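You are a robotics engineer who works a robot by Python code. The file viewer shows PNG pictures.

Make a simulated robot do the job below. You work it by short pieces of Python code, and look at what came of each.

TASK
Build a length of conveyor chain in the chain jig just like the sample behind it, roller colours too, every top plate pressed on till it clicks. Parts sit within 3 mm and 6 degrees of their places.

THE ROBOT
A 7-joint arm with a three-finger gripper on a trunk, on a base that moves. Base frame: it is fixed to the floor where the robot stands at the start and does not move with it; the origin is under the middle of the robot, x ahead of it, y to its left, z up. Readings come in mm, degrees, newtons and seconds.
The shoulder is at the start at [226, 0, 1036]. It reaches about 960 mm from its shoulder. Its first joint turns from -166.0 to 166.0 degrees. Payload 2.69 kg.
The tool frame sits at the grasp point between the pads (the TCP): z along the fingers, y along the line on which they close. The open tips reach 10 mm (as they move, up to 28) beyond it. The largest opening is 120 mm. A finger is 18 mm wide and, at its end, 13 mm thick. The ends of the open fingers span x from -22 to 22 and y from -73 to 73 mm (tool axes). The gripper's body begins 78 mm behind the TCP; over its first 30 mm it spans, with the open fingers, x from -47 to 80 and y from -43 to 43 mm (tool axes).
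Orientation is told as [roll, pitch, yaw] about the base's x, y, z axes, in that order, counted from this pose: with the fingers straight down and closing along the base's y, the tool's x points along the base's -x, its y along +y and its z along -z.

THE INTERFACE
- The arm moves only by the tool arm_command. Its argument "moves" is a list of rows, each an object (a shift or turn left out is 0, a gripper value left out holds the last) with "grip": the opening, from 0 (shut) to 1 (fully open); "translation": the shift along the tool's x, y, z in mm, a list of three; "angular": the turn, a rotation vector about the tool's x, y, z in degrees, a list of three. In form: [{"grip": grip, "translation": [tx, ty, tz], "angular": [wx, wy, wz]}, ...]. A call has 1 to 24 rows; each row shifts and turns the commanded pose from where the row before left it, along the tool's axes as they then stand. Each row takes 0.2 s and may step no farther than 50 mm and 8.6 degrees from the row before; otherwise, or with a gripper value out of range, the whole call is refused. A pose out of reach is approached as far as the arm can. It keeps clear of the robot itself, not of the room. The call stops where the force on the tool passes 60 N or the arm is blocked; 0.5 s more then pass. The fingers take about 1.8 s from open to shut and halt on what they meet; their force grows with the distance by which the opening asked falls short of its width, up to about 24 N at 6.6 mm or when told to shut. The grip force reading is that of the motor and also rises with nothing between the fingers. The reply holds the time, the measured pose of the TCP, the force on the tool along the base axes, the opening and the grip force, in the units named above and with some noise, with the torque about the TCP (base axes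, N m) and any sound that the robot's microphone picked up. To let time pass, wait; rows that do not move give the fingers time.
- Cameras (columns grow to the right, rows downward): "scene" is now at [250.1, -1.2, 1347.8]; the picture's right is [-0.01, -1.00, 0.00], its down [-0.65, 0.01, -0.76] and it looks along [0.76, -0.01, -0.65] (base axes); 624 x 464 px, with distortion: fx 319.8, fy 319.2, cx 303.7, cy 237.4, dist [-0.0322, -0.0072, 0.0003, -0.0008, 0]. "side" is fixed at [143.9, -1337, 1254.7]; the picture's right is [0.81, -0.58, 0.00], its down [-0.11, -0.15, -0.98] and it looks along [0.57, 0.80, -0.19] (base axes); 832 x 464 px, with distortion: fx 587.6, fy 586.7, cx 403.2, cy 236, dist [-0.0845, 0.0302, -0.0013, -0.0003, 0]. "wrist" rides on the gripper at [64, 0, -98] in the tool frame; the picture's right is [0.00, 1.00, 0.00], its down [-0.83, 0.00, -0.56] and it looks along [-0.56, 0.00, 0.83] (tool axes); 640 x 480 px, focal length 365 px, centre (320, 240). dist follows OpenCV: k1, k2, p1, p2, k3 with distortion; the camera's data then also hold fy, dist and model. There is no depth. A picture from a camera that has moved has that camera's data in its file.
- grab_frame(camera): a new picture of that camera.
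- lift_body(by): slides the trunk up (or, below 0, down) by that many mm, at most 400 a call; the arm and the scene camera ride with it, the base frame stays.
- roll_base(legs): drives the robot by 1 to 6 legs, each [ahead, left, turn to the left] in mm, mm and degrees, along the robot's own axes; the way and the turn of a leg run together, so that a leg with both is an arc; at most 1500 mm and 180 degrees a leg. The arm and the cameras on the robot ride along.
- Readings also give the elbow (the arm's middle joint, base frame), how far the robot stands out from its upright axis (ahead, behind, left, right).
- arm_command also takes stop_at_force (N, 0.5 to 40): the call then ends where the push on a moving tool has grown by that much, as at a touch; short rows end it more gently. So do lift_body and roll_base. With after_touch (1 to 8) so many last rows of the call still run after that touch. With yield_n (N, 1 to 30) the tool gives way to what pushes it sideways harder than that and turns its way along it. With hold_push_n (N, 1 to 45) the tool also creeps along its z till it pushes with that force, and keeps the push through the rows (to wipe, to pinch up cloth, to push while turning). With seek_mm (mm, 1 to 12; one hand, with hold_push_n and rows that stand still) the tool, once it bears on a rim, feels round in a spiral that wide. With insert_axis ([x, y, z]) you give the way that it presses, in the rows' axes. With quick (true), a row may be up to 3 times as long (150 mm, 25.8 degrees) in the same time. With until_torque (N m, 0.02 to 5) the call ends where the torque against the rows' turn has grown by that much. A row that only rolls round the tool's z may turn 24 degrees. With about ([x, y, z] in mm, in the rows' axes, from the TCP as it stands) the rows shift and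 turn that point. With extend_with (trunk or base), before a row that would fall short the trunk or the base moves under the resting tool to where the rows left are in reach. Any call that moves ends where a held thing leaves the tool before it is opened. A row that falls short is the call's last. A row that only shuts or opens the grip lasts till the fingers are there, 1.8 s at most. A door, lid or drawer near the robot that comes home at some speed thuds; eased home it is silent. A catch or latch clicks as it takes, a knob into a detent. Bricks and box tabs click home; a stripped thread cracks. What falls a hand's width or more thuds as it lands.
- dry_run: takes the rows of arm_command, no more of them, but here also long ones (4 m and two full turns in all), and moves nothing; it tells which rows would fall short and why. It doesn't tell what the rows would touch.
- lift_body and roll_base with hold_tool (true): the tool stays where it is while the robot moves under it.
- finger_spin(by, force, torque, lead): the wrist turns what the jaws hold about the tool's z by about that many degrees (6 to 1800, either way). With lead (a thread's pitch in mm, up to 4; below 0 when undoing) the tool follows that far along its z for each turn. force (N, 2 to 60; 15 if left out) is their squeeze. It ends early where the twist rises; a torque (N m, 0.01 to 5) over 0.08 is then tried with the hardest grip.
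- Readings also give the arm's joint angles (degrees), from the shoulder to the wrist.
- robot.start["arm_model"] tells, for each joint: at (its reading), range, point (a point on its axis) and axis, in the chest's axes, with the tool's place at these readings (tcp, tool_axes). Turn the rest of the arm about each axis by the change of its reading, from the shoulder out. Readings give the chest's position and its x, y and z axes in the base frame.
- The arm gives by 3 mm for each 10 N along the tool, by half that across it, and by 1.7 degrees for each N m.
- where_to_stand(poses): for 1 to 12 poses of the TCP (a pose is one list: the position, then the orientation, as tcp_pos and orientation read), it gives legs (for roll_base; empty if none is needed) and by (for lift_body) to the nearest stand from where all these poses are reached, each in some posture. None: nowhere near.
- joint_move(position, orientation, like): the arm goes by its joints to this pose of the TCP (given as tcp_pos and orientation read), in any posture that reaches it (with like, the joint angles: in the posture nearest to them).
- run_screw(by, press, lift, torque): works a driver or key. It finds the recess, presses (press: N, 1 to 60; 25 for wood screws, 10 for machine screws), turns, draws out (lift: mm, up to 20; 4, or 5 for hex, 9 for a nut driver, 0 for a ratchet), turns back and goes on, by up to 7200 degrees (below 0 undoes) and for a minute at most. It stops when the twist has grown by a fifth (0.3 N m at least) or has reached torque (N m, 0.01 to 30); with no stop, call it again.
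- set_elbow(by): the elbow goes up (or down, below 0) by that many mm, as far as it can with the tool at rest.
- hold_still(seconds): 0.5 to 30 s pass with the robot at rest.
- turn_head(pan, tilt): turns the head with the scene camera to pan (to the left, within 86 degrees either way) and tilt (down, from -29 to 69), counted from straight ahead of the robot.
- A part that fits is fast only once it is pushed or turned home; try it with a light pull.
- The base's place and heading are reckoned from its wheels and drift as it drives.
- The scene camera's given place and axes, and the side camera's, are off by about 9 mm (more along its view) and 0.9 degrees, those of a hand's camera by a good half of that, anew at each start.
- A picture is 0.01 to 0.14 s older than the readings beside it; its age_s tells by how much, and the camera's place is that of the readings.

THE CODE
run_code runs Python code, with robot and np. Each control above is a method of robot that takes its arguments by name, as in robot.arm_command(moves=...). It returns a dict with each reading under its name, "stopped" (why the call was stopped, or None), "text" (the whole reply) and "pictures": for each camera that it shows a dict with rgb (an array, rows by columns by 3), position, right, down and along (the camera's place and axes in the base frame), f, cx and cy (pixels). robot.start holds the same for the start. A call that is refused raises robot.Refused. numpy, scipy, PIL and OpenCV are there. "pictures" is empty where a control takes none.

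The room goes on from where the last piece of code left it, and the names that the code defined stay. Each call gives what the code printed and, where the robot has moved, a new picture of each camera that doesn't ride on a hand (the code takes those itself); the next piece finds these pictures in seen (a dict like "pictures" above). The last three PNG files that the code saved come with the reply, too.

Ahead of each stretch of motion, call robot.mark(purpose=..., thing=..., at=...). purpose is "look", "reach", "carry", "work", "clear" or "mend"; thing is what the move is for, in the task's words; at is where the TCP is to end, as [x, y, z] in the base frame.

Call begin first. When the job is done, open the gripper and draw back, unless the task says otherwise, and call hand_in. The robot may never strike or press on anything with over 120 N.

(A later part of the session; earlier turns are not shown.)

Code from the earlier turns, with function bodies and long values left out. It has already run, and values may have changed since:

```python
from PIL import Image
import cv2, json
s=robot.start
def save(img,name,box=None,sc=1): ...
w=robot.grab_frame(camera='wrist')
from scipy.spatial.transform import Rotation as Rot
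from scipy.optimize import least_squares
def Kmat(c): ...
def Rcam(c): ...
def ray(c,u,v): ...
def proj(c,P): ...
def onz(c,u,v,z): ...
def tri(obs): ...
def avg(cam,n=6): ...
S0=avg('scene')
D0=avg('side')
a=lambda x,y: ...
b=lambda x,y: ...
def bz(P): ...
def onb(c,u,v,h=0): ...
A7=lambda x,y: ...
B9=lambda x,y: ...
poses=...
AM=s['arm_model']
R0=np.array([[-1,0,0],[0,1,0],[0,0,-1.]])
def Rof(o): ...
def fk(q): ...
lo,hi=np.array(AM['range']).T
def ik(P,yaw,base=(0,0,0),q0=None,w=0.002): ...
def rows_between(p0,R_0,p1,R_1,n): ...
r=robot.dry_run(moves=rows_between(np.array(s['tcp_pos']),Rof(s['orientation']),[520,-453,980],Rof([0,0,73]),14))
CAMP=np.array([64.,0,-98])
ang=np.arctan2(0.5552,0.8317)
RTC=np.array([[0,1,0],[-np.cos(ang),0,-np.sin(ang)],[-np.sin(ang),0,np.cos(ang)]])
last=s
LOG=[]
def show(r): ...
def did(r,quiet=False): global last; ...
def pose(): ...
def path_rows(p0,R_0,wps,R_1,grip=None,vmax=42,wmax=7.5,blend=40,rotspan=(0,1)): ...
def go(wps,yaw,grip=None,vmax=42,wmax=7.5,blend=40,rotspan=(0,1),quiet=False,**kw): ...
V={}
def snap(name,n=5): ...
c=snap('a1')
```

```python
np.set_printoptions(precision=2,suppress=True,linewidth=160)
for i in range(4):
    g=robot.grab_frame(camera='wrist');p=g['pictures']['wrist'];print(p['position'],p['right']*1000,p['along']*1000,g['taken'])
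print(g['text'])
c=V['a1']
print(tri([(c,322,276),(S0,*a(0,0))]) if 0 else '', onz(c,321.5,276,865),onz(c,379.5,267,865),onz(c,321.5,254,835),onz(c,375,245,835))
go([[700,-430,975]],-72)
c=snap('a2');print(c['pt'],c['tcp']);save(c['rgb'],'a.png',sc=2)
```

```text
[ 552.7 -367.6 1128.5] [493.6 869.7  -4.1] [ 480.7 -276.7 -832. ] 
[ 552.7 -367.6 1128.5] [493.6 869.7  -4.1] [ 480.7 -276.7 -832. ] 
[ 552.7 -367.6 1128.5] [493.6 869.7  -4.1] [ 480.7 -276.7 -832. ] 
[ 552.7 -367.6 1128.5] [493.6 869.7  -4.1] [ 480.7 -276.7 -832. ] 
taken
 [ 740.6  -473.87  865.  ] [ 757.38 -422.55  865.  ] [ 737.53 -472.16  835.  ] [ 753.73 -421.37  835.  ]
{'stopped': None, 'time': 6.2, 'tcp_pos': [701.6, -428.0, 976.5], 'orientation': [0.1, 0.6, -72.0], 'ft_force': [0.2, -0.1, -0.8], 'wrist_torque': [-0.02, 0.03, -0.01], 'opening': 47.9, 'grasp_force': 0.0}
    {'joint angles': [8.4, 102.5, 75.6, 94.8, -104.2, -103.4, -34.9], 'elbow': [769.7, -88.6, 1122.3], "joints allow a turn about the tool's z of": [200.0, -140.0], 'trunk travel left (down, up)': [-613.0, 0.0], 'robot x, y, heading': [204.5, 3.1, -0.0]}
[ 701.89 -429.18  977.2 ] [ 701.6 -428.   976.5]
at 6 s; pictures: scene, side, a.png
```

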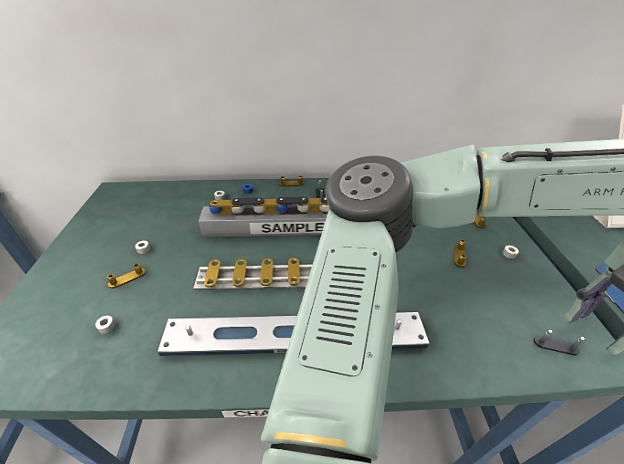

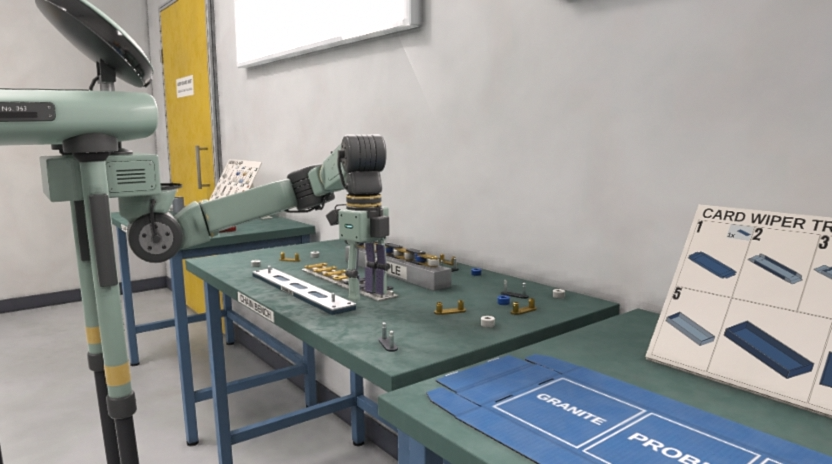

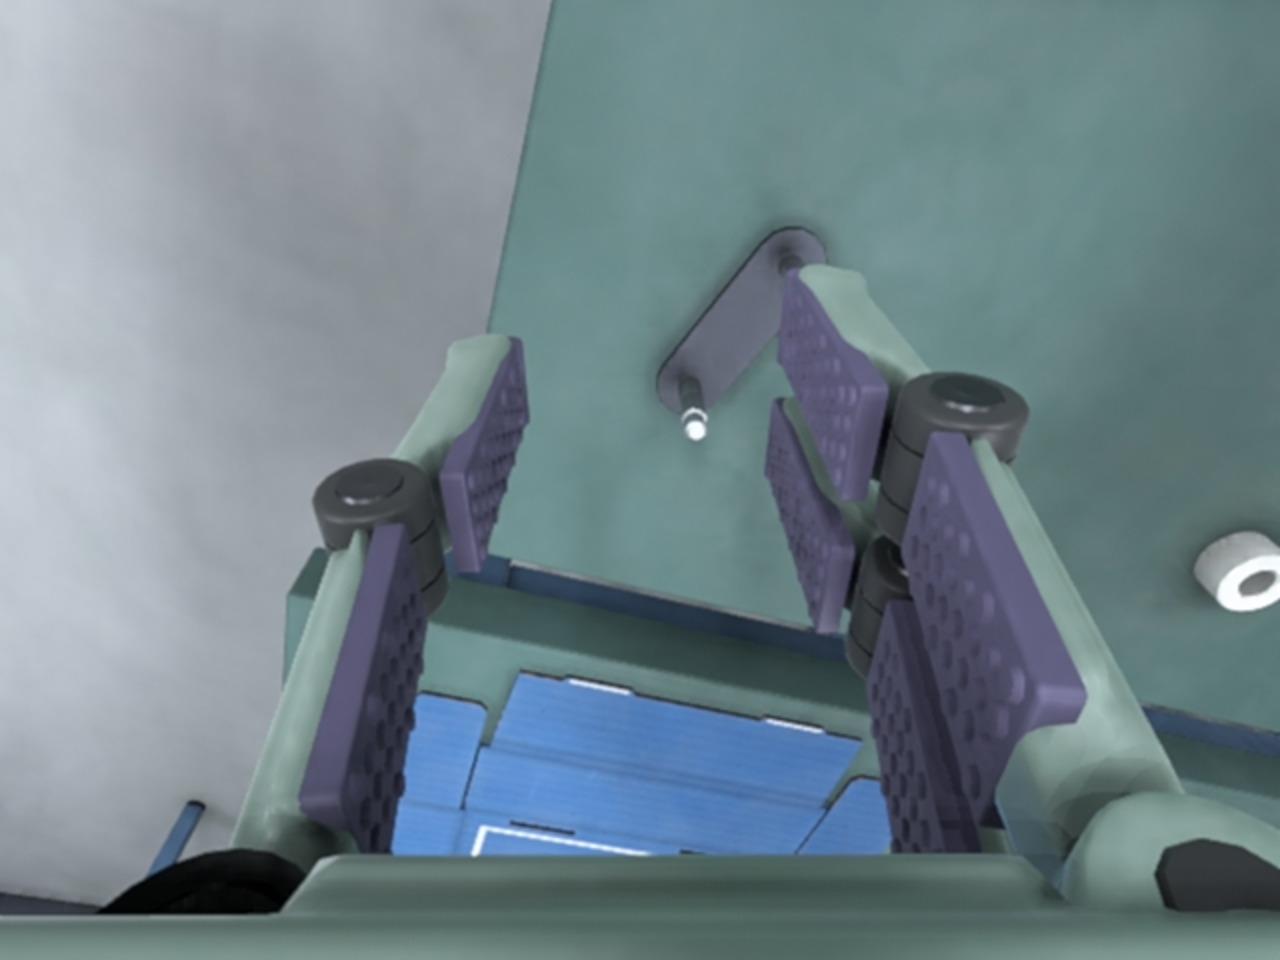

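```python
def campose():
    c=robot.grab_frame(camera='wrist')['pictures']['wrist']
    U,_,Vt=np.linalg.svd(Rcam(c));Rt=(U@Vt).T@RTC
    return np.array(c['position'])-Rt@CAMP,Rt
def ori(R): return Rot.from_matrix(R@R0.T).as_euler('xyz',degrees=True)
pose=campose
for k in V: print(k,V[k]['pt'],ori(V[k]['Rt']),V[k]['tcp'],V[k]['ori'])
f1=robot.grab_frame(camera='wrist')['pictures']['wrist']['rgb'].astype(float);f2=robot.grab_frame(camera='wrist')['pictures']['wrist']['rgb'].astype(float);print('noise',(f1-f2).std())
print(tri([(V['a1'],321.5,276),(V['a2'],347,215)]),tri([(V['a1'],411.5,396.5),(V['a2'],628.5,290.5)]))
go([[745,-447,925]],-108)
c=snap('a3');print(c['pt'],ori(c['Rt']));save(c['rgb'],'a.png',sc=2)
```

```text
a1 [ 608.11 -399.51 1030.46] [ -0.23   0.04 -29.58] [ 607.  -399.7 1029.2] [ -0.4   0.  -29.8]
a2 [ 701.89 -429.18  977.2 ] [  0.15   0.54 -71.65] [ 701.6 -428.   976.5] [  0.1   0.6 -72. ]
noise 1.8779456174678573
(array([ 733.74, -470.29,  874.93]), [array([-0.3,  0.4]), array([ 0.1, -0.6])]) (array([ 990.66, -479.7 ,  844.19]), [array([-0.1,  0.3]), array([-0.1, -0.4])])
{'stopped': None, 'time': 8.0, 'tcp_pos': [744.7, -447.9, 924.0], 'orientation': [0.2, 0.0, -108.6], 'ft_force': [0.2, 0.3, 0.5], 'wrist_torque': [-0.01, 0.02, -0.02], 'opening': 47.9, 'grasp_force': 0.1}
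    {'joint angles': [9.0, 99.7, 81.2, 89.4, -99.5, -98.7, 8.5], 'elbow': [771.1, -92.5, 1101.1], "joints allow a turn about the tool's z of": [160.0, -190.0], 'trunk travel left (down, up)': [-613.0, 0.0], 'robot x, y, heading': [204.5, 3.1, -0.0]}
[ 744.8  -447.14  926.03] [   0.15   -0.03 -108.43]
at 8 s; pictures: scene, side, a.png
```

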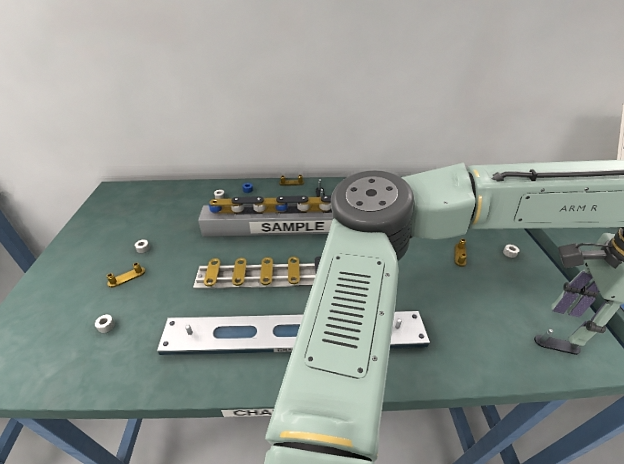

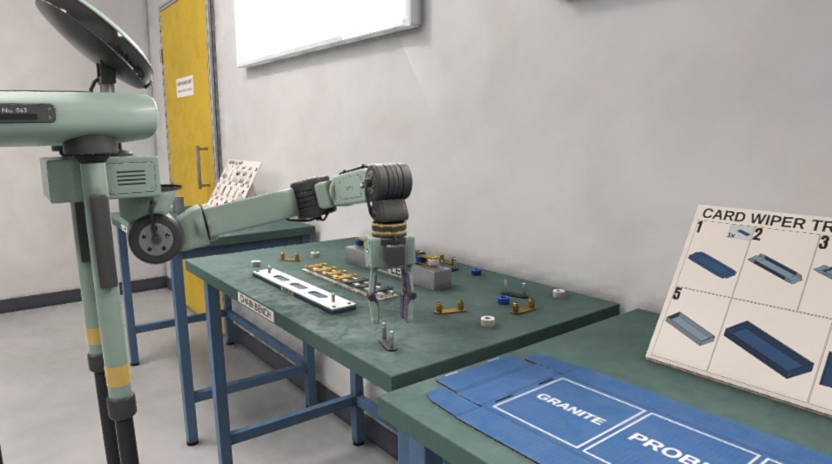

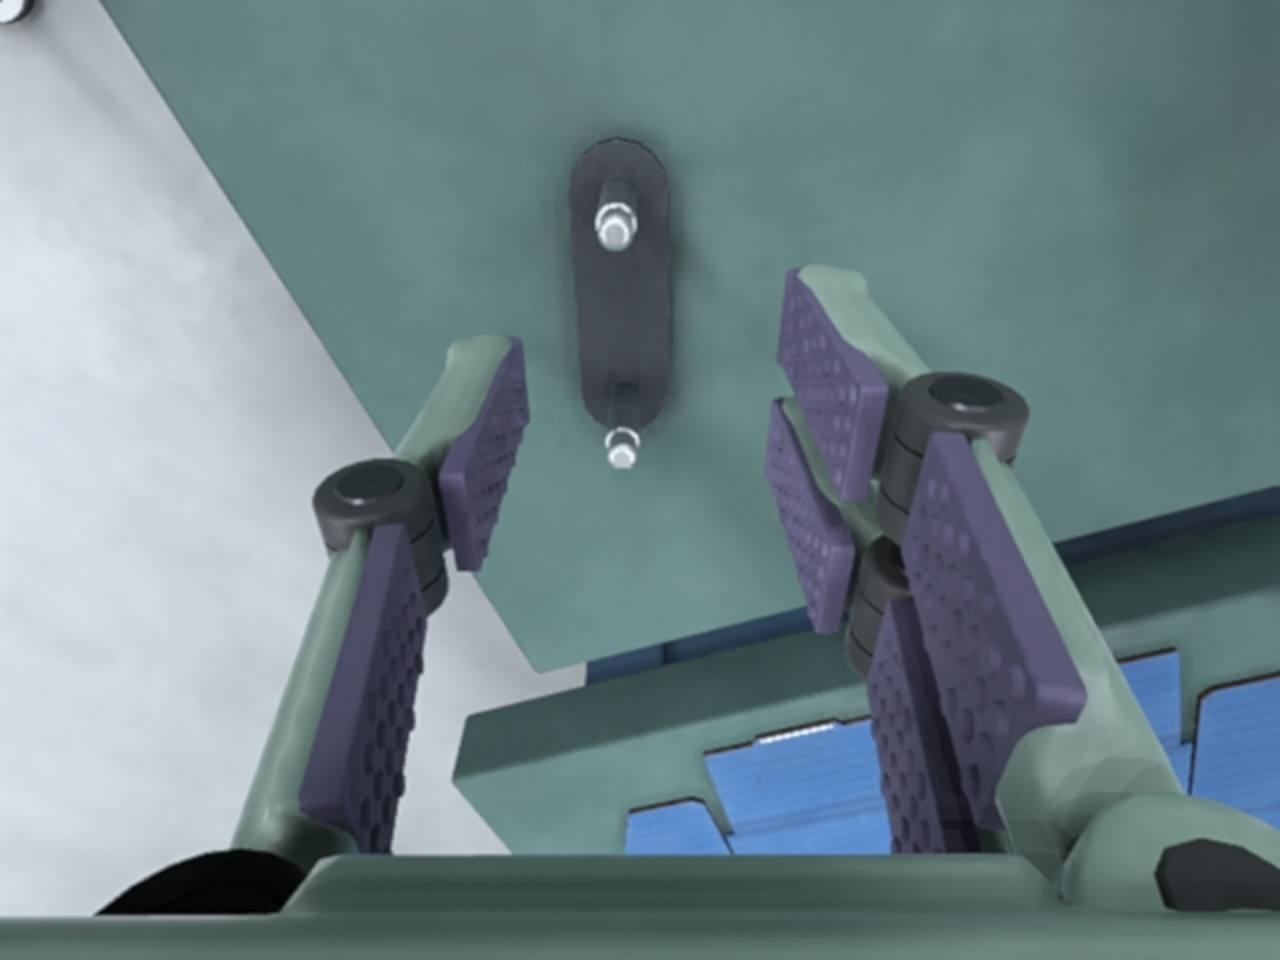

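```python
from PIL import ImageDraw
def zoom(img,box,sc,curves=(),gain=None,step=10):
    x0,y0,x1,y1=[int(v) for v in box]
    im=Image.fromarray(img).crop((x0,y0,x1,y1))
    if gain:
        A=np.array(im).astype(float);l,h=np.percentile(A,[0.5,gain]);im=Image.fromarray(np.clip((A-l)/(h-l)*255,0,255).astype(np.uint8))
    im=im.resize((int((x1-x0)*sc),int((y1-y0)*sc)),Image.BICUBIC);d=ImageDraw.Draw(im)
    T=lambda p:((p[0]-x0+0.5)*sc,(p[1]-y0+0.5)*sc)
    for x in range((x0//step+1)*step,x1,step): X=T((x,0))[0];d.line([X,0,X,7],fill='yellow');d.text((X-8,8),str(x),fill='yellow')
    for y in range((y0//step+1)*step,y1,step): Y=T((0,y))[1];d.line([0,Y,7,Y],fill='yellow');d.text((9,Y-5),str(y),fill='yellow')
    for cv in curves:
        col='red'
        if isinstance(cv,tuple): cv,col=cv
        for p in np.atleast_2d(cv):
            X,Y=T(p);d.ellipse([X-1,Y-1,X+1,Y+1],fill=col)
    return im
def tile(ims,name,cols=None):
    cols=cols or len(ims);W=max(i.width for i in ims);H=max(i.height for i in ims);rows=-(-len(ims)//cols)
    o=Image.new('RGB',(W*cols,H*rows))
    for k,i in enumerate(ims): o.paste(i,(W*(k%cols),H*(k//cols)))
    o.save(name)
tile([zoom(V['a1']['rgb'],(300,220,400,300),7),zoom(V['a2']['rgb'],(320,105,420,225),7)],'a.png')
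tile([zoom(V['a3']['rgb'],(270,60,350,160),9),zoom(V['a3']['rgb'],(270,150,350,250),9)],'b.png')
tile([zoom(V['a3']['rgb'],(200,155,280,300),6),zoom(V['a3']['rgb'],(370,120,460,325),5)],'c.png')
```

```text
at 8 s; pictures: a.png, b.png, c.png
```

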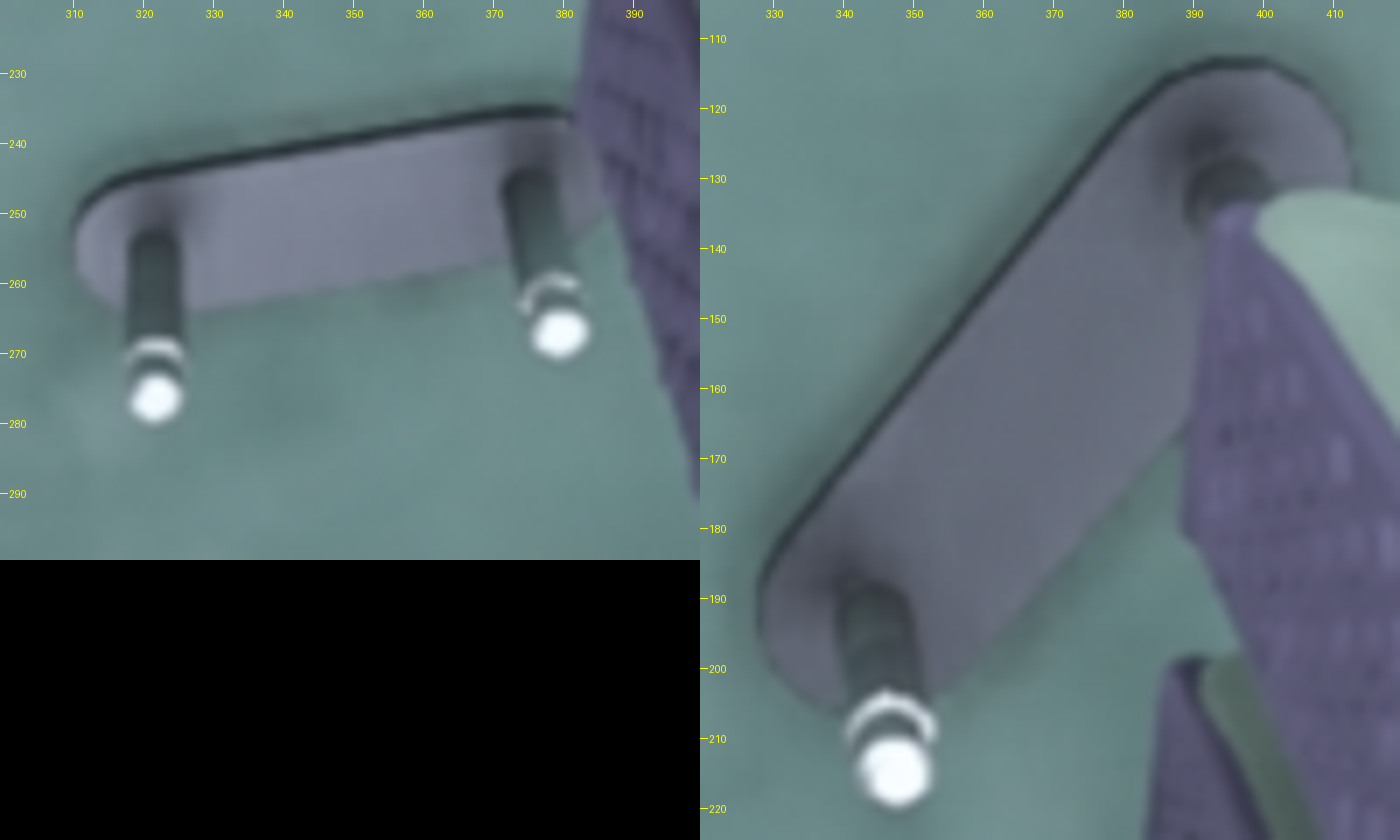

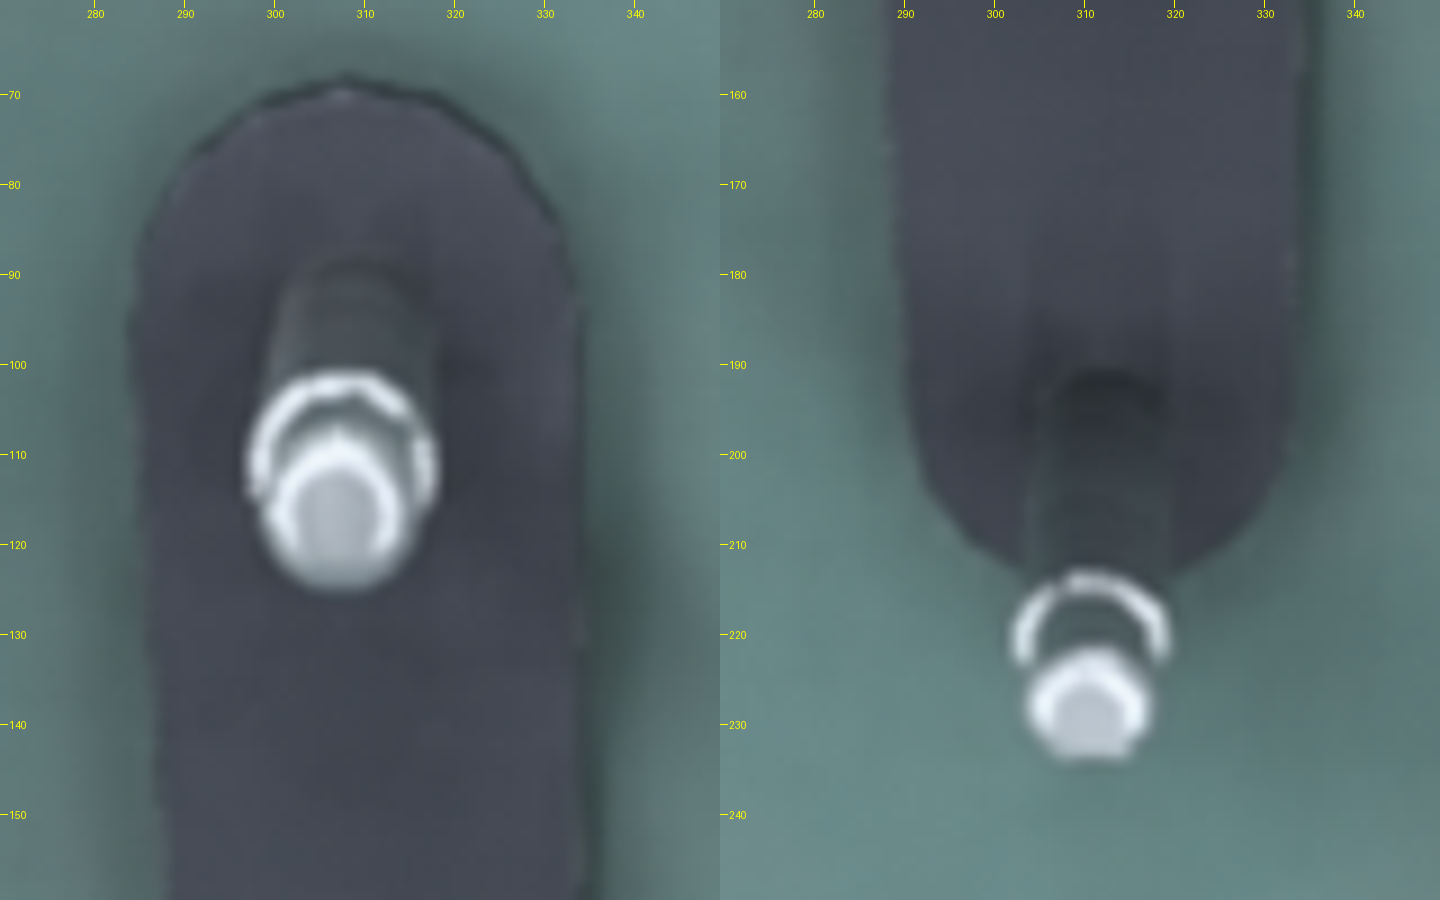

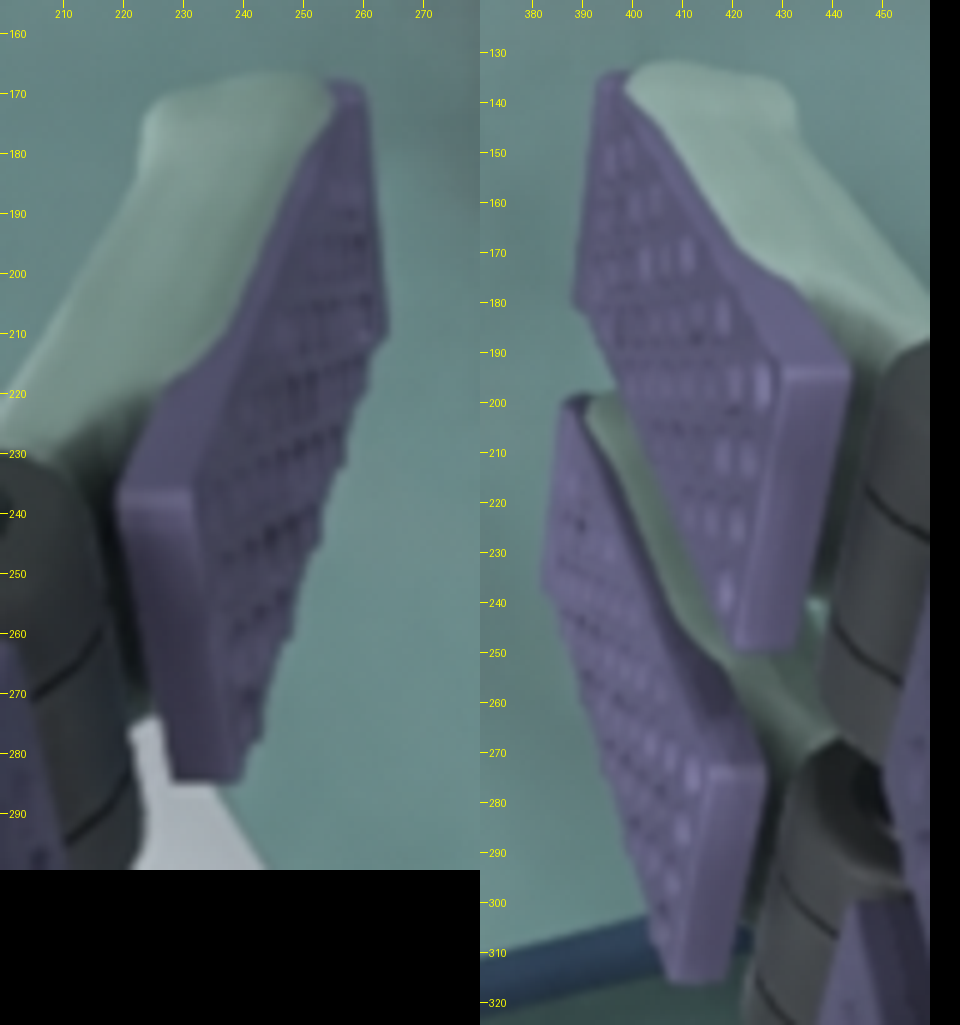

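```python
from scipy.ndimage import map_coordinates, gaussian_filter
F=364.7
CAL=np.zeros(6)
def camT(cal=None):
    cal=CAL if cal is None else cal
    return CAMP+cal[:3], RTC@Rot.from_rotvec(np.radians(cal[3:6])).as_matrix().T
def pj_tool(Q,cal=None):
    o,Rc=camT(cal);X=(np.atleast_2d(Q)-o)@Rc.T
    return np.c_[320+F*X[:,0]/X[:,2],240+F*X[:,1]/X[:,2]]
def pj(v,P,cal=None): return pj_tool((np.atleast_2d(P)-v['pt'])@v['Rt'],cal)
def ray_tool(u,vv,cal=None):
    o,Rc=camT(cal);return o,Rc.T@np.array([(u-320)/F,(vv-240)/F,1])
def bp(v,u,vv,z,cal=None):
    o,d=ray_tool(u,vv,cal);o=v['pt']+v['Rt']@o;d=v['Rt']@d;return o+d*(z-o[2])/d[2]
def bp_tool(u,vv,z,cal=None):
    o,d=ray_tool(u,vv,cal);return o+d*(z-o[2])/d[2]
def edge_pts(img,P,N,rng=3,sig=0.7,sign=0,chan=None):
    I=img.astype(float)
    if chan is not None: I=(I@np.array(chan,float))[...,None]
    ts=np.arange(-rng-1,rng+1.01,0.25);T=np.c_[-N[:,1],N[:,0]]
    prof=0
    for k in(-1,0,1):
        X=P[:,None,:]+ts[None,:,None]*N[:,None,:]+k*T[:,None,:]
        prof=prof+np.stack([map_coordinates(I[...,c],[X[...,1],X[...,0]],order=1,mode='nearest') for c in range(I.shape[2])],-1)/3
    g=gaussian_filter(prof,(0,sig*4,0),order=(0,1,0))*4
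    m=np.linalg.norm(g,axis=2) if sign==0 else sign*g.sum(2)
    m=m[:,4:-4];ts=ts[4:-4];i=np.clip(m.argmax(1),1,len(ts)-2);ar=np.arange(len(P))
    l,c_,r_=m[ar,i-1],m[ar,i],m[ar,i+1];den=l-2*c_+r_;off=np.where(den<-1e-9,0.5*(l-r_)/np.minimum(den,-1e-9),0)
    t=ts[i]+0.25*np.clip(off,-1,1)
    ok=(c_>=l)&(c_>=r_)
    return P+t[:,None]*N,c_*ok
def line_pts(img,p,q,n=12,rng=4,**k):
    p=np.array(p,float);q=np.array(q,float);P=p+np.linspace(0,1,n)[:,None]*(q-p);d=(q-p)/np.linalg.norm(q-p)
    return edge_pts(img,P,np.tile([-d[1],d[0]],(n,1)),rng,**k)[0]
E={'a2':line_pts(V['a2']['rgb'],(275,5),(246,158)),'a3':np.r_[line_pts(V['a3']['rgb'],(53,6),(190,214)),line_pts(V['a3']['rgb'],(243,295),(264,327),4)]}
tile([zoom(V['a1']['rgb'],(390,372,435,412),10),zoom(V['a2']['rgb'],(590,260,640,312),10),zoom(V['a1']['rgb'],(110,190,150,230),10),zoom(V['a3']['rgb'],(215,320,300,400),6),zoom(V['a2']['rgb'],(135,265,185,315),10),zoom(V['a1']['rgb'],(420,60,470,110),10)],'a.png',3)
tile([zoom(V['a1']['rgb'],(0,275,280,460),4,step=20)],'b.png')
tile([zoom(V['a2']['rgb'],(190,325,450,430),4,step=20),zoom(V['a3']['rgb'],(300,310,640,430),4,step=20)],'c.png',1)
```

```text
at 8 s; pictures: a.png, b.png, c.png
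```

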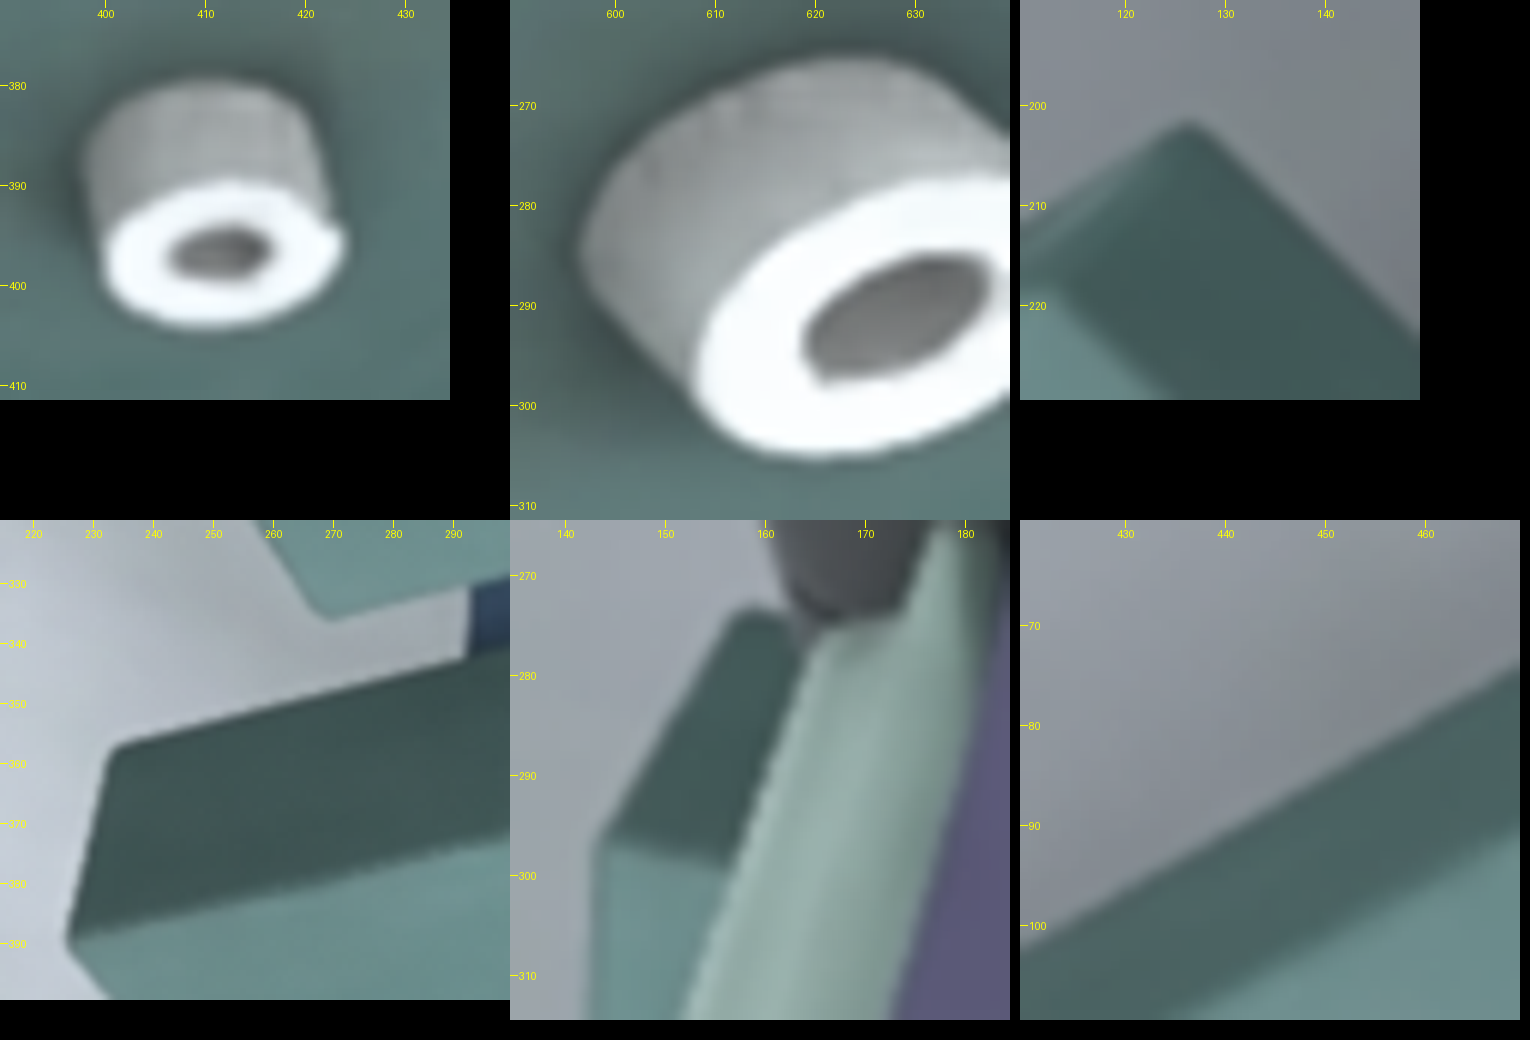

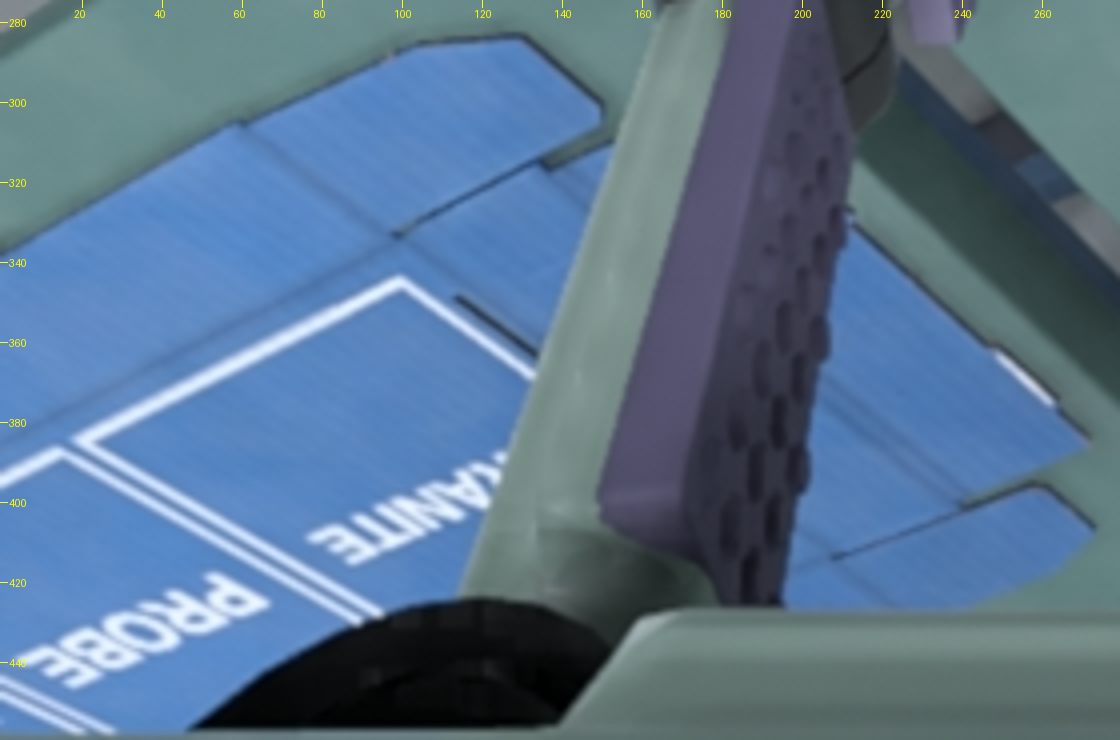

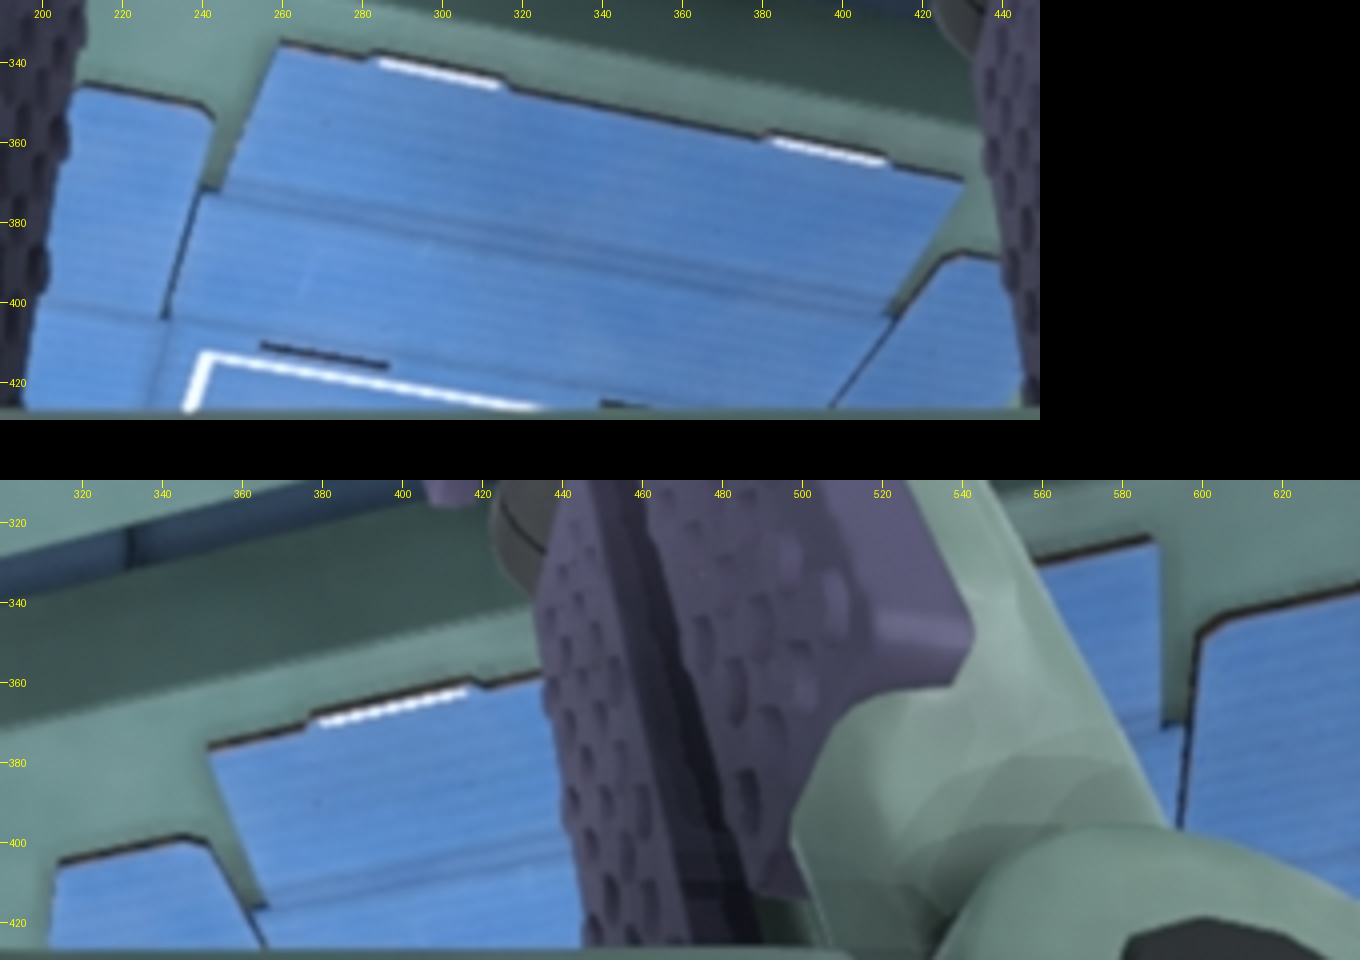

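```python
E['a1']=line_pts(V['a1']['rgb'],(445,105),(636,2),rng=5,chan=(0.3,0.4,0.3),sign=1)
OBS={'pinfar':{'a1':(321.6,276.4),'a2':(347.3,215.0),'a3':(310.5,229.0)},
'pinnear':{'a1':(379.5,267.1),'a3':(307,117)},
'roller':{'a1':(411.7,396.8),'a2':(628.3,291)},
'nbtop':{'a1':(112.7,218.5),'a2':(142.6,296.3),'a3':(225.5,389.5)},
'nbbot':{'a1':(126.3,201),'a2':(156.5,272.5),'a3':(232.7,357.3)},
'card1':{'a2':(259,336),'a3':(351.5,377.3)},
'card2':{'a1':(272.5,385.5),'a2':(430.5,370),'a3':(589,325)},
'cardw':{'a1':(99.8,345),'a2':(241,413.5)},
'cardw1':{'a2':(299.3,343.2),'a3':(397.5,366.7)},
'cardw2':{'a1':(256,368.5),'a2':(396.5,362.5)},
}
PAD=[((9,-1,0),(260.5,168.5)),((-9,-1,0),(264,210)),((9,-1,1),(231.3,236.5)),((-9,-1,1),(239.5,285)),
((22,1,0),(392.5,134.5)),((4,1,0),(387.7,180.5)),((-4,1,0),(385.7,199)),((-22,1,0),(381.5,237)),((22,1,1),(429.5,193.5)),((4,1,1),(420,250)),((-4,1,1),(415,272.5)),((-22,1,1),(406.5,316))]
def solve_cal(use_pad=1,sp=0.3,sr=0.05):
    names=list(OBS);vn=sorted({k for o in OBS.values() for k in o})
    P0=[bp(V[list(OBS[n])[0]],*list(OBS[n].values())[0],845) for n in names]
    x0=np.r_[np.zeros(6),27,-10,0,0,655,0,835,np.zeros(6*len(vn)),np.ravel(P0)]
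    def f(x):
        cal=x[:6];res=[cal[:3]/3,cal[3:]/0.35];dv=x[13:13+6*len(vn)].reshape(-1,6);P=x[13+6*len(vn):].reshape(-1,3)
        W={k:{'pt':V[k]['pt']+dv[i,:3],'Rt':Rot.from_rotvec(np.radians(dv[i,3:])).as_matrix()@V[k]['Rt']} for i,k in enumerate(vn)}
        res+=[dv[:,:3].ravel()/sp,dv[:,3:].ravel()/sr]
        for n,p in zip(names,P):
            for k,uv in OBS[n].items(): res.append((pj(W[k],p,cal)[0]-uv)/0.5)
        for k in('a1','a2','a3'):
            B=np.array([bp(W[k],*uv,x[12],cal) for uv in E[k]]);res.append((B[:,0]-x[10]-x[11]*(B[:,1]+450))/1.0)
        for (px,sy,top),uv in PAD:
            cx={9:0,-9:0,22:13,4:13,-4:-13,-22:-13}[px];px=cx+(px-cx)*(1+(x[8] if top else x[9]))
            res.append(use_pad*(pj_tool([px,sy*24,x[7] if top else x[6]],cal)[0]-uv)/1.0)
        res.append(np.array([x[8],x[9],(x[6]-27)/100,(x[7]+10)/100])/0.3)
        return np.concatenate(res)
    r=least_squares(f,x0);cov=np.linalg.pinv(r.jac.T@r.jac)
    print('cal',r.x[:6],'sd',np.sqrt(np.diag(cov))[:6],'tip',r.x[6:10],'edge',r.x[10:13],'cost',r.cost*2,len(r.fun))
    print(r.x[13:13+6*len(vn)].reshape(-1,6))
    print(dict(zip(names,r.x[13+6*len(vn):].reshape(-1,3))))
    return r
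r0=solve_cal(0);r1=solve_cal(1);print(r1.fun[-28:]);r2=solve_cal(1,0.02,0.005)
```

```text
cal [-0.99 -2.64 -0.15 -0.19 -0.41  0.  ] sd [1.44 1.13 3.   0.17 0.13 0.32] tip [ 27. -10.  -0.   0.] edge [660.53  -0.02 847.14] cost 11.836925882223056 140
[[ 0.01  0.05 -0.01  0.01  0.01  0.01]
 [-0.04 -0.14  0.02 -0.01 -0.01  0.  ]
 [ 0.03  0.08 -0.   -0.    0.   -0.01]]
{'pinfar': array([ 730.57, -469.82,  883.77]), 'pinnear': array([ 745.81, -422.03,  883.63]), 'roller': array([ 967.65, -475.7 ,  863.56]), 'nbtop': array([ 605.85, -614.97,  847.09]), 'nbbot': array([ 604.81, -616.7 ,  813.9 ]), 'card1': array([ 708.34, -627.73,  850.85]), 'card2': array([ 878.5 , -624.35,  850.7 ]), 'cardw': array([ 717.73, -754.12,  850.44]), 'cardw1': array([ 744.84, -623.51,  852.93]), 'cardw2': array([ 842.34, -624.65,  849.59])}
cal [-3.16 -2.04  0.08 -0.23 -0.3   0.16] sd [0.3  0.28 2.96 0.12 0.12 0.15] tip [ 26.07 -18.97  -0.07  -0.05] edge [661.66  -0.02 848.7 ] cost 115.37779722512094 140
[[ 0.05 -0.25  0.07 -0.01 -0.01 -0.01]
 [-0.13 -0.08 -0.04 -0.01  0.   -0.01]
 [ 0.08  0.33 -0.03 -0.01  0.   -0.  ]]
{'pinfar': array([ 730.9 , -470.31,  885.3 ]), 'pinnear': array([ 746.05, -423.18,  885.32]), 'roller': array([ 964.03, -476.22,  866.28]), 'nbtop': array([ 606.77, -614.43,  847.81]), 'nbbot': array([ 605.72, -616.14,  814.8 ]), 'card1': array([ 708.48, -626.66,  852.13]), 'card2': array([ 876.55, -623.33,  852.49]), 'cardw': array([ 717.62, -753.21,  850.85]), 'cardw1': array([ 744.6 , -622.4 ,  854.37]), 'cardw2': array([ 841.23, -624.02,  850.94])}
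[-2.17 -0.2  -1.37 -0.34  3.49  1.09  3.16  1.64  2.45 -2.46  2.04 -2.3   1.61  0.71  1.61  0.01 -1.88 -1.92 -2.66 -1.26 -2.46  2.96 -1.62  2.08 -0.22 -0.17
 -0.03 -0.3 ]
cal [-3.05 -1.85 -0.1  -0.17 -0.34  0.26] sd [0.29 0.21 2.95 0.08 0.11 0.13] tip [ 25.9  -19.13  -0.06  -0.05] edge [661.54  -0.02 849.08] cost 119.57724630198523 140
[[ 0. -0.  0. -0. -0. -0.]
 [-0. -0.  0. -0.  0. -0.]
 [ 0.  0. -0.  0. -0.  0.]]
{'pinfar': array([ 730.76, -470.43,  885.63]), 'pinnear': array([ 745.93, -423.46,  885.47]), 'roller': array([ 964.34, -476.78,  866.07]), 'nbtop': array([ 606.37, -614.39,  848.27]), 'nbbot': array([ 605.3 , -616.09,  815.29]), 'card1': array([ 708.12, -626.38,  852.81]), 'card2': array([ 875.9 , -623.39,  852.96]), 'cardw': array([ 717.14, -753.76,  851.09]), 'cardw1': array([ 744.17, -622.09,  855.08]), 'cardw2': array([ 841.18, -624.69,  850.88])}
at 8 s; pictures: none, as the robot has not moved
```

```python
def solve_cal(use_pad=1,sp=0.3,sr=0.05,verbose=True):
    names=list(OBS);vn=sorted({k for o in OBS.values() for k in o})
    P0=[bp(V[list(OBS[n])[0]],*list(OBS[n].values())[0],855) for n in names]
    NB=16
    x0=np.r_[np.zeros(6),27,-18,0,0,655,0,848,24,24,13,np.zeros(6*len(vn)),np.ravel(P0)]
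    def f(x):
        cal=x[:6];res=[cal[:3]/3,cal[3:]/0.35];dv=x[NB:NB+6*len(vn)].reshape(-1,6);P=x[NB+6*len(vn):].reshape(-1,3)
        W={k:{'pt':V[k]['pt']+dv[i,:3],'Rt':Rot.from_rotvec(np.radians(dv[i,3:])).as_matrix()@V[k]['Rt']} for i,k in enumerate(vn)}
        res+=[dv[:,:3].ravel()/sp,dv[:,3:].ravel()/sr]
        for n,p in zip(names,P):
            for k,uv in OBS[n].items(): res.append((pj(W[k],p,cal)[0]-uv)/0.5)
        for k in('a1','a2','a3'):
            B=np.array([bp(W[k],*uv,x[12],cal) for uv in E[k]]);res.append((B[:,0]-x[10]-x[11]*(B[:,1]+450))/1.0)
        for (px,sy,top),uv in PAD:
            cx={9:0,-9:0,22:1,4:1,-4:-1,-22:-1}[px];px=cx*x[15]+(px-cx*13)*(1+(x[8] if top else x[9]))
            res.append(use_pad*(pj_tool([px,sy*(x[14] if top else x[13]),x[7] if top else x[6]],cal)[0]-uv)/0.7)
        res.append(np.array([x[8],x[9],(x[6]-27)/100,(x[7]+18)/100,(x[13]-24)/3,(x[14]-24)/3,(x[15]-13)/2])/0.3)
        return np.concatenate(res)
    r=least_squares(f,x0);cov=np.linalg.pinv(r.jac.T@r.jac)
    print('cal',r.x[:6],'sd',np.sqrt(np.diag(cov))[:6],'tip',r.x[6:10],r.x[13:16],'edge',r.x[10:13],'cost',r.cost*2,len(r.fun))
    if verbose:
        print(r.x[NB:NB+6*len(vn)].reshape(-1,6))
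        print(dict(zip(names,r.x[NB+6*len(vn):].reshape(-1,3))))
    return r
r1=solve_cal(1);print(r1.fun[-31:])
CAL=r1.x[:6].copy()
def circ(c,r,z,a0=0,a1=360,n=40):
    t=np.radians(np.linspace(a0,a1,n,endpoint=(a1-a0)<360));return np.c_[c[0]+r*np.cos(t),c[1]+r*np.sin(t),np.full(n,z)]
def stadium(c,th,half,r,z,n=16):
    d=np.array([np.cos(np.radians(th)),np.sin(np.radians(th))]);nn=np.array([-d[1],d[0]]);c=np.array(c[:2]);t=np.linspace(-1,1,n+2)[1:-1,None]
    return np.r_[circ(c+half*d,r,z,th-90,th+90,n),np.c_[c-t*half*d+r*nn,np.full(n,z)],circ(c-half*d,r,z,th+90,th+270,n),np.c_[c+t*half*d-r*nn,np.full(n,z)]]
def fitcurves(views,model,x0,prior=None,rngs=(5,3,2,1.5),mask=None,minmag=2.0,chan=None,sign=0,quiet=False):
    # model(x) -> list of ordered 3D polylines
    x=np.array(x0,float)
    for rng in rngs:
        T=[]
        for v in views:
            for j,C in enumerate(model(x)):
                U=pj(v,C);t=np.gradient(U,axis=0);t/=np.linalg.norm(t,axis=1)[:,None]+1e-9;N=np.c_[-t[:,1],t[:,0]]
                Q,m=edge_pts(v['rgb'],U,N,rng,chan=chan,sign=sign)
                ok=(m>minmag)&(U[:,0]>3)&(U[:,0]<636)&(U[:,1]>3)&(U[:,1]<425)
                if mask is not None: ok&=mask(v,U,j)
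                T.append((v,j,ok,Q,N))
        def f(x):
            M=model(x);res=[((pj(v,M[j])-Q)*N).sum(1)[ok] for v,j,ok,Q,N in T]
            if prior is not None: res.append((x-x0)/np.array(prior))
            return np.concatenate(res)
        r=least_squares(f,x,loss='cauchy',f_scale=max(0.4,rng/4));x=r.x
    if not quiet: print('fit',x,'n',len(r.fun),'med',np.median(np.abs(r.fun)).round(2))
    return x
def finger_mask(v,U,j=0):
    I=v['rgb'].astype(int);pur=((I[...,2]-I[...,1])>22)&((I[...,0]-I[...,1])>0)&((I[...,2]-I[...,0])<45)
    pur=cv2.dilate(cv2.morphologyEx(pur.astype(np.uint8),cv2.MORPH_OPEN,np.ones((3,3))),np.ones((7,7)))>0
    return ~pur[np.clip(U[:,1].round().astype(int),0,479),np.clip(U[:,0].round().astype(int),0,639)]
vs=[V['a1'],V['a2'],V['a3']]
x=fitcurves(vs,lambda x:[stadium(x[:2],x[2],x[3],x[4],x[5])],[738.2,-446,72.3,25,11.5,852])
tile([zoom(v['rgb'],np.r_[pj(v,[x[0],x[1],x[5]])[0]-[60,80],pj(v,[x[0],x[1],x[5]])[0]+[60,100]],4,[pj(v,stadium(x[:2],*x[2:]))]) for v in vs],'a.png')
```

```text
cal [-1.13 -1.89 -0.2  -0.11 -0.4   0.06] sd [0.89 0.27 2.97 0.1  0.12 0.13] tip [ 28.84 -16.44  -0.04  -0.02] [23.92 25.6  12.76] edge [660.81  -0.02 847.07] cost 19.875135506794777 143
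[[ 0.02 -0.03 -0.01  0.01  0.01  0.  ]
 [-0.07 -0.17  0.03 -0.01 -0.01 -0.  ]
 [ 0.06  0.2  -0.02 -0.    0.   -0.01]]
{'pinfar': array([ 730.96, -470.  ,  883.63]), 'pinnear': array([ 746.23, -422.23,  883.38]), 'roller': array([ 967.95, -475.98,  863.25]), 'nbtop': array([ 605.92, -615.22,  847.03]), 'nbbot': array([ 604.84, -616.96,  813.81]), 'card1': array([ 708.52, -628.09,  850.66]), 'card2': array([ 878.81, -624.77,  850.37]), 'cardw': array([ 717.85, -754.81,  850.29]), 'cardw1': array([ 745.07, -623.87,  852.71]), 'cardw2': array([ 842.67, -625.09,  849.31])}
[-0.42  0.2   0.47  0.29  0.26 -0.17  0.05  0.47  0.45 -0.13 -0.08  0.1  -0.18  0.04 -0.21 -0.5   0.44 -0.2  -1.08 -0.11 -0.06  0.57  0.67 -0.45 -0.12 -0.06
  0.06  0.05 -0.08  1.78 -0.4 ]
fit [ 738.86 -445.76   72.15   25.36   11.22  852.22] n 171 med 0.28
at 8 s; pictures: a.png
```

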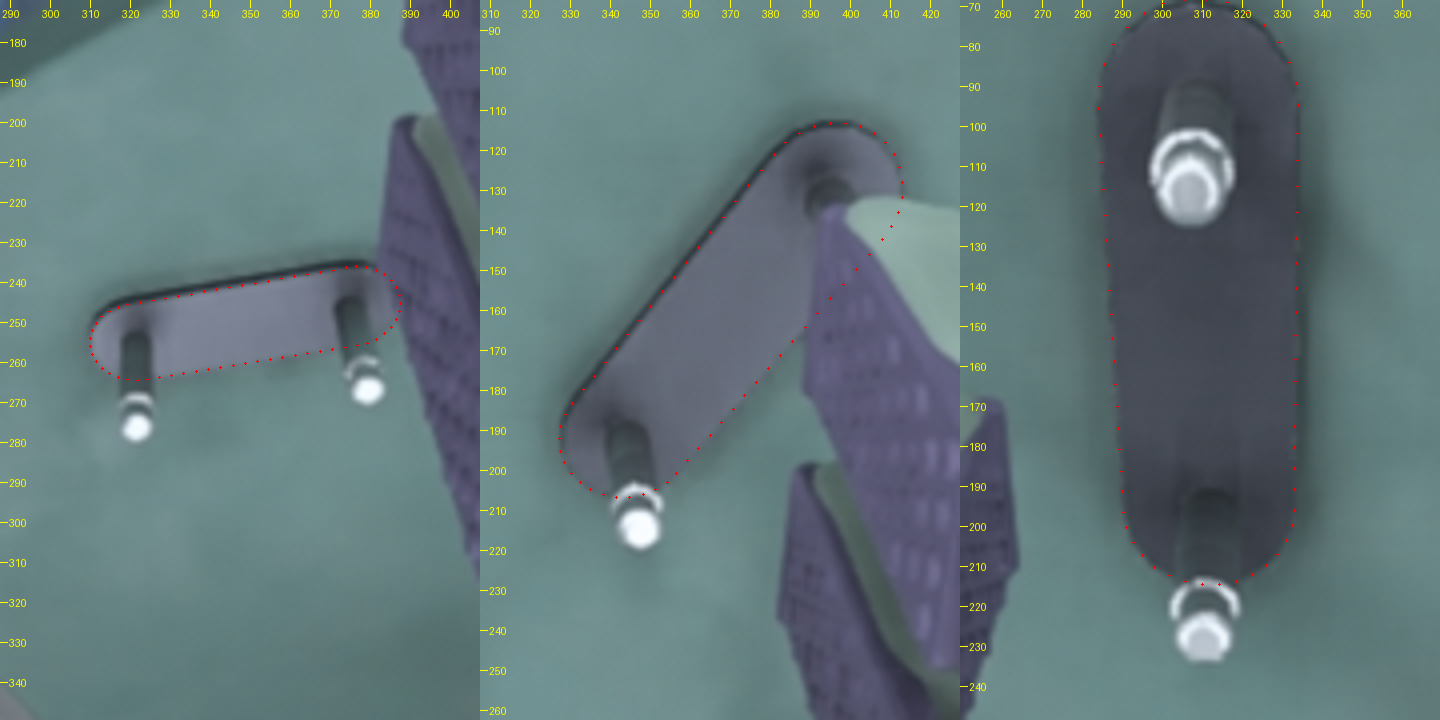

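```python
def st(tag=''):
    p,R=pose();print(tag,'pose',p,ori(R));return p,R
def down(dz,force=3,step=2.0,grip=None,back=None,quiet=False,**kw):
    p,R=pose();n=max(1,int(np.ceil(dz/step)))
    rows=[{'translation':(R.T@[0,0,-dz/n]).tolist()} for i in range(n)]
    if back is not None: rows.append({'translation':(R.T@[0,0,back]).tolist()});kw['after_touch']=1
    if grip is not None: rows[0]['grip']=grip
    return did(robot.arm_command(moves=rows,stop_at_force=force,**kw),quiet)
go([[738.8,-445.8,905],[738.8,-445.8,884]],-107.8,grip=34/120,vmax=20);st()
c=snap('a4');x=fitcurves([c],lambda x:[stadium(x[:2],x[2],25.4,11.2,852.2)],[738.8,-445.8,72.2],mask=finger_mask)
save(c['rgb'],'a.png',sc=2)
```

```text
{'stopped': None, 'time': 9.3, 'tcp_pos': [738.7, -447.0, 881.9], 'orientation': [0.2, 0.0, -108.0], 'ft_force': [-0.5, -0.8, 0.0], 'wrist_torque': [-0.02, -0.02, -0.01], 'opening': 34.0, 'grasp_force': 0.0}
    {'joint angles': [8.3, 96.0, 84.3, 92.7, -96.1, -95.4, 6.3], 'elbow': [777.7, -88.3, 1081.5], "joints allow a turn about the tool's z of": [160.0, -180.0], 'trunk travel left (down, up)': [-613.0, 0.0], 'robot x, y, heading': [204.5, 3.1, -0.0]}
 pose [ 738.57 -446.92  881.85] [   0.27   -0.04 -107.88]
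fit [ 738.81 -446.27   72.34] n 58 med 0.47
at 9 s; pictures: scene, side, a.png
```

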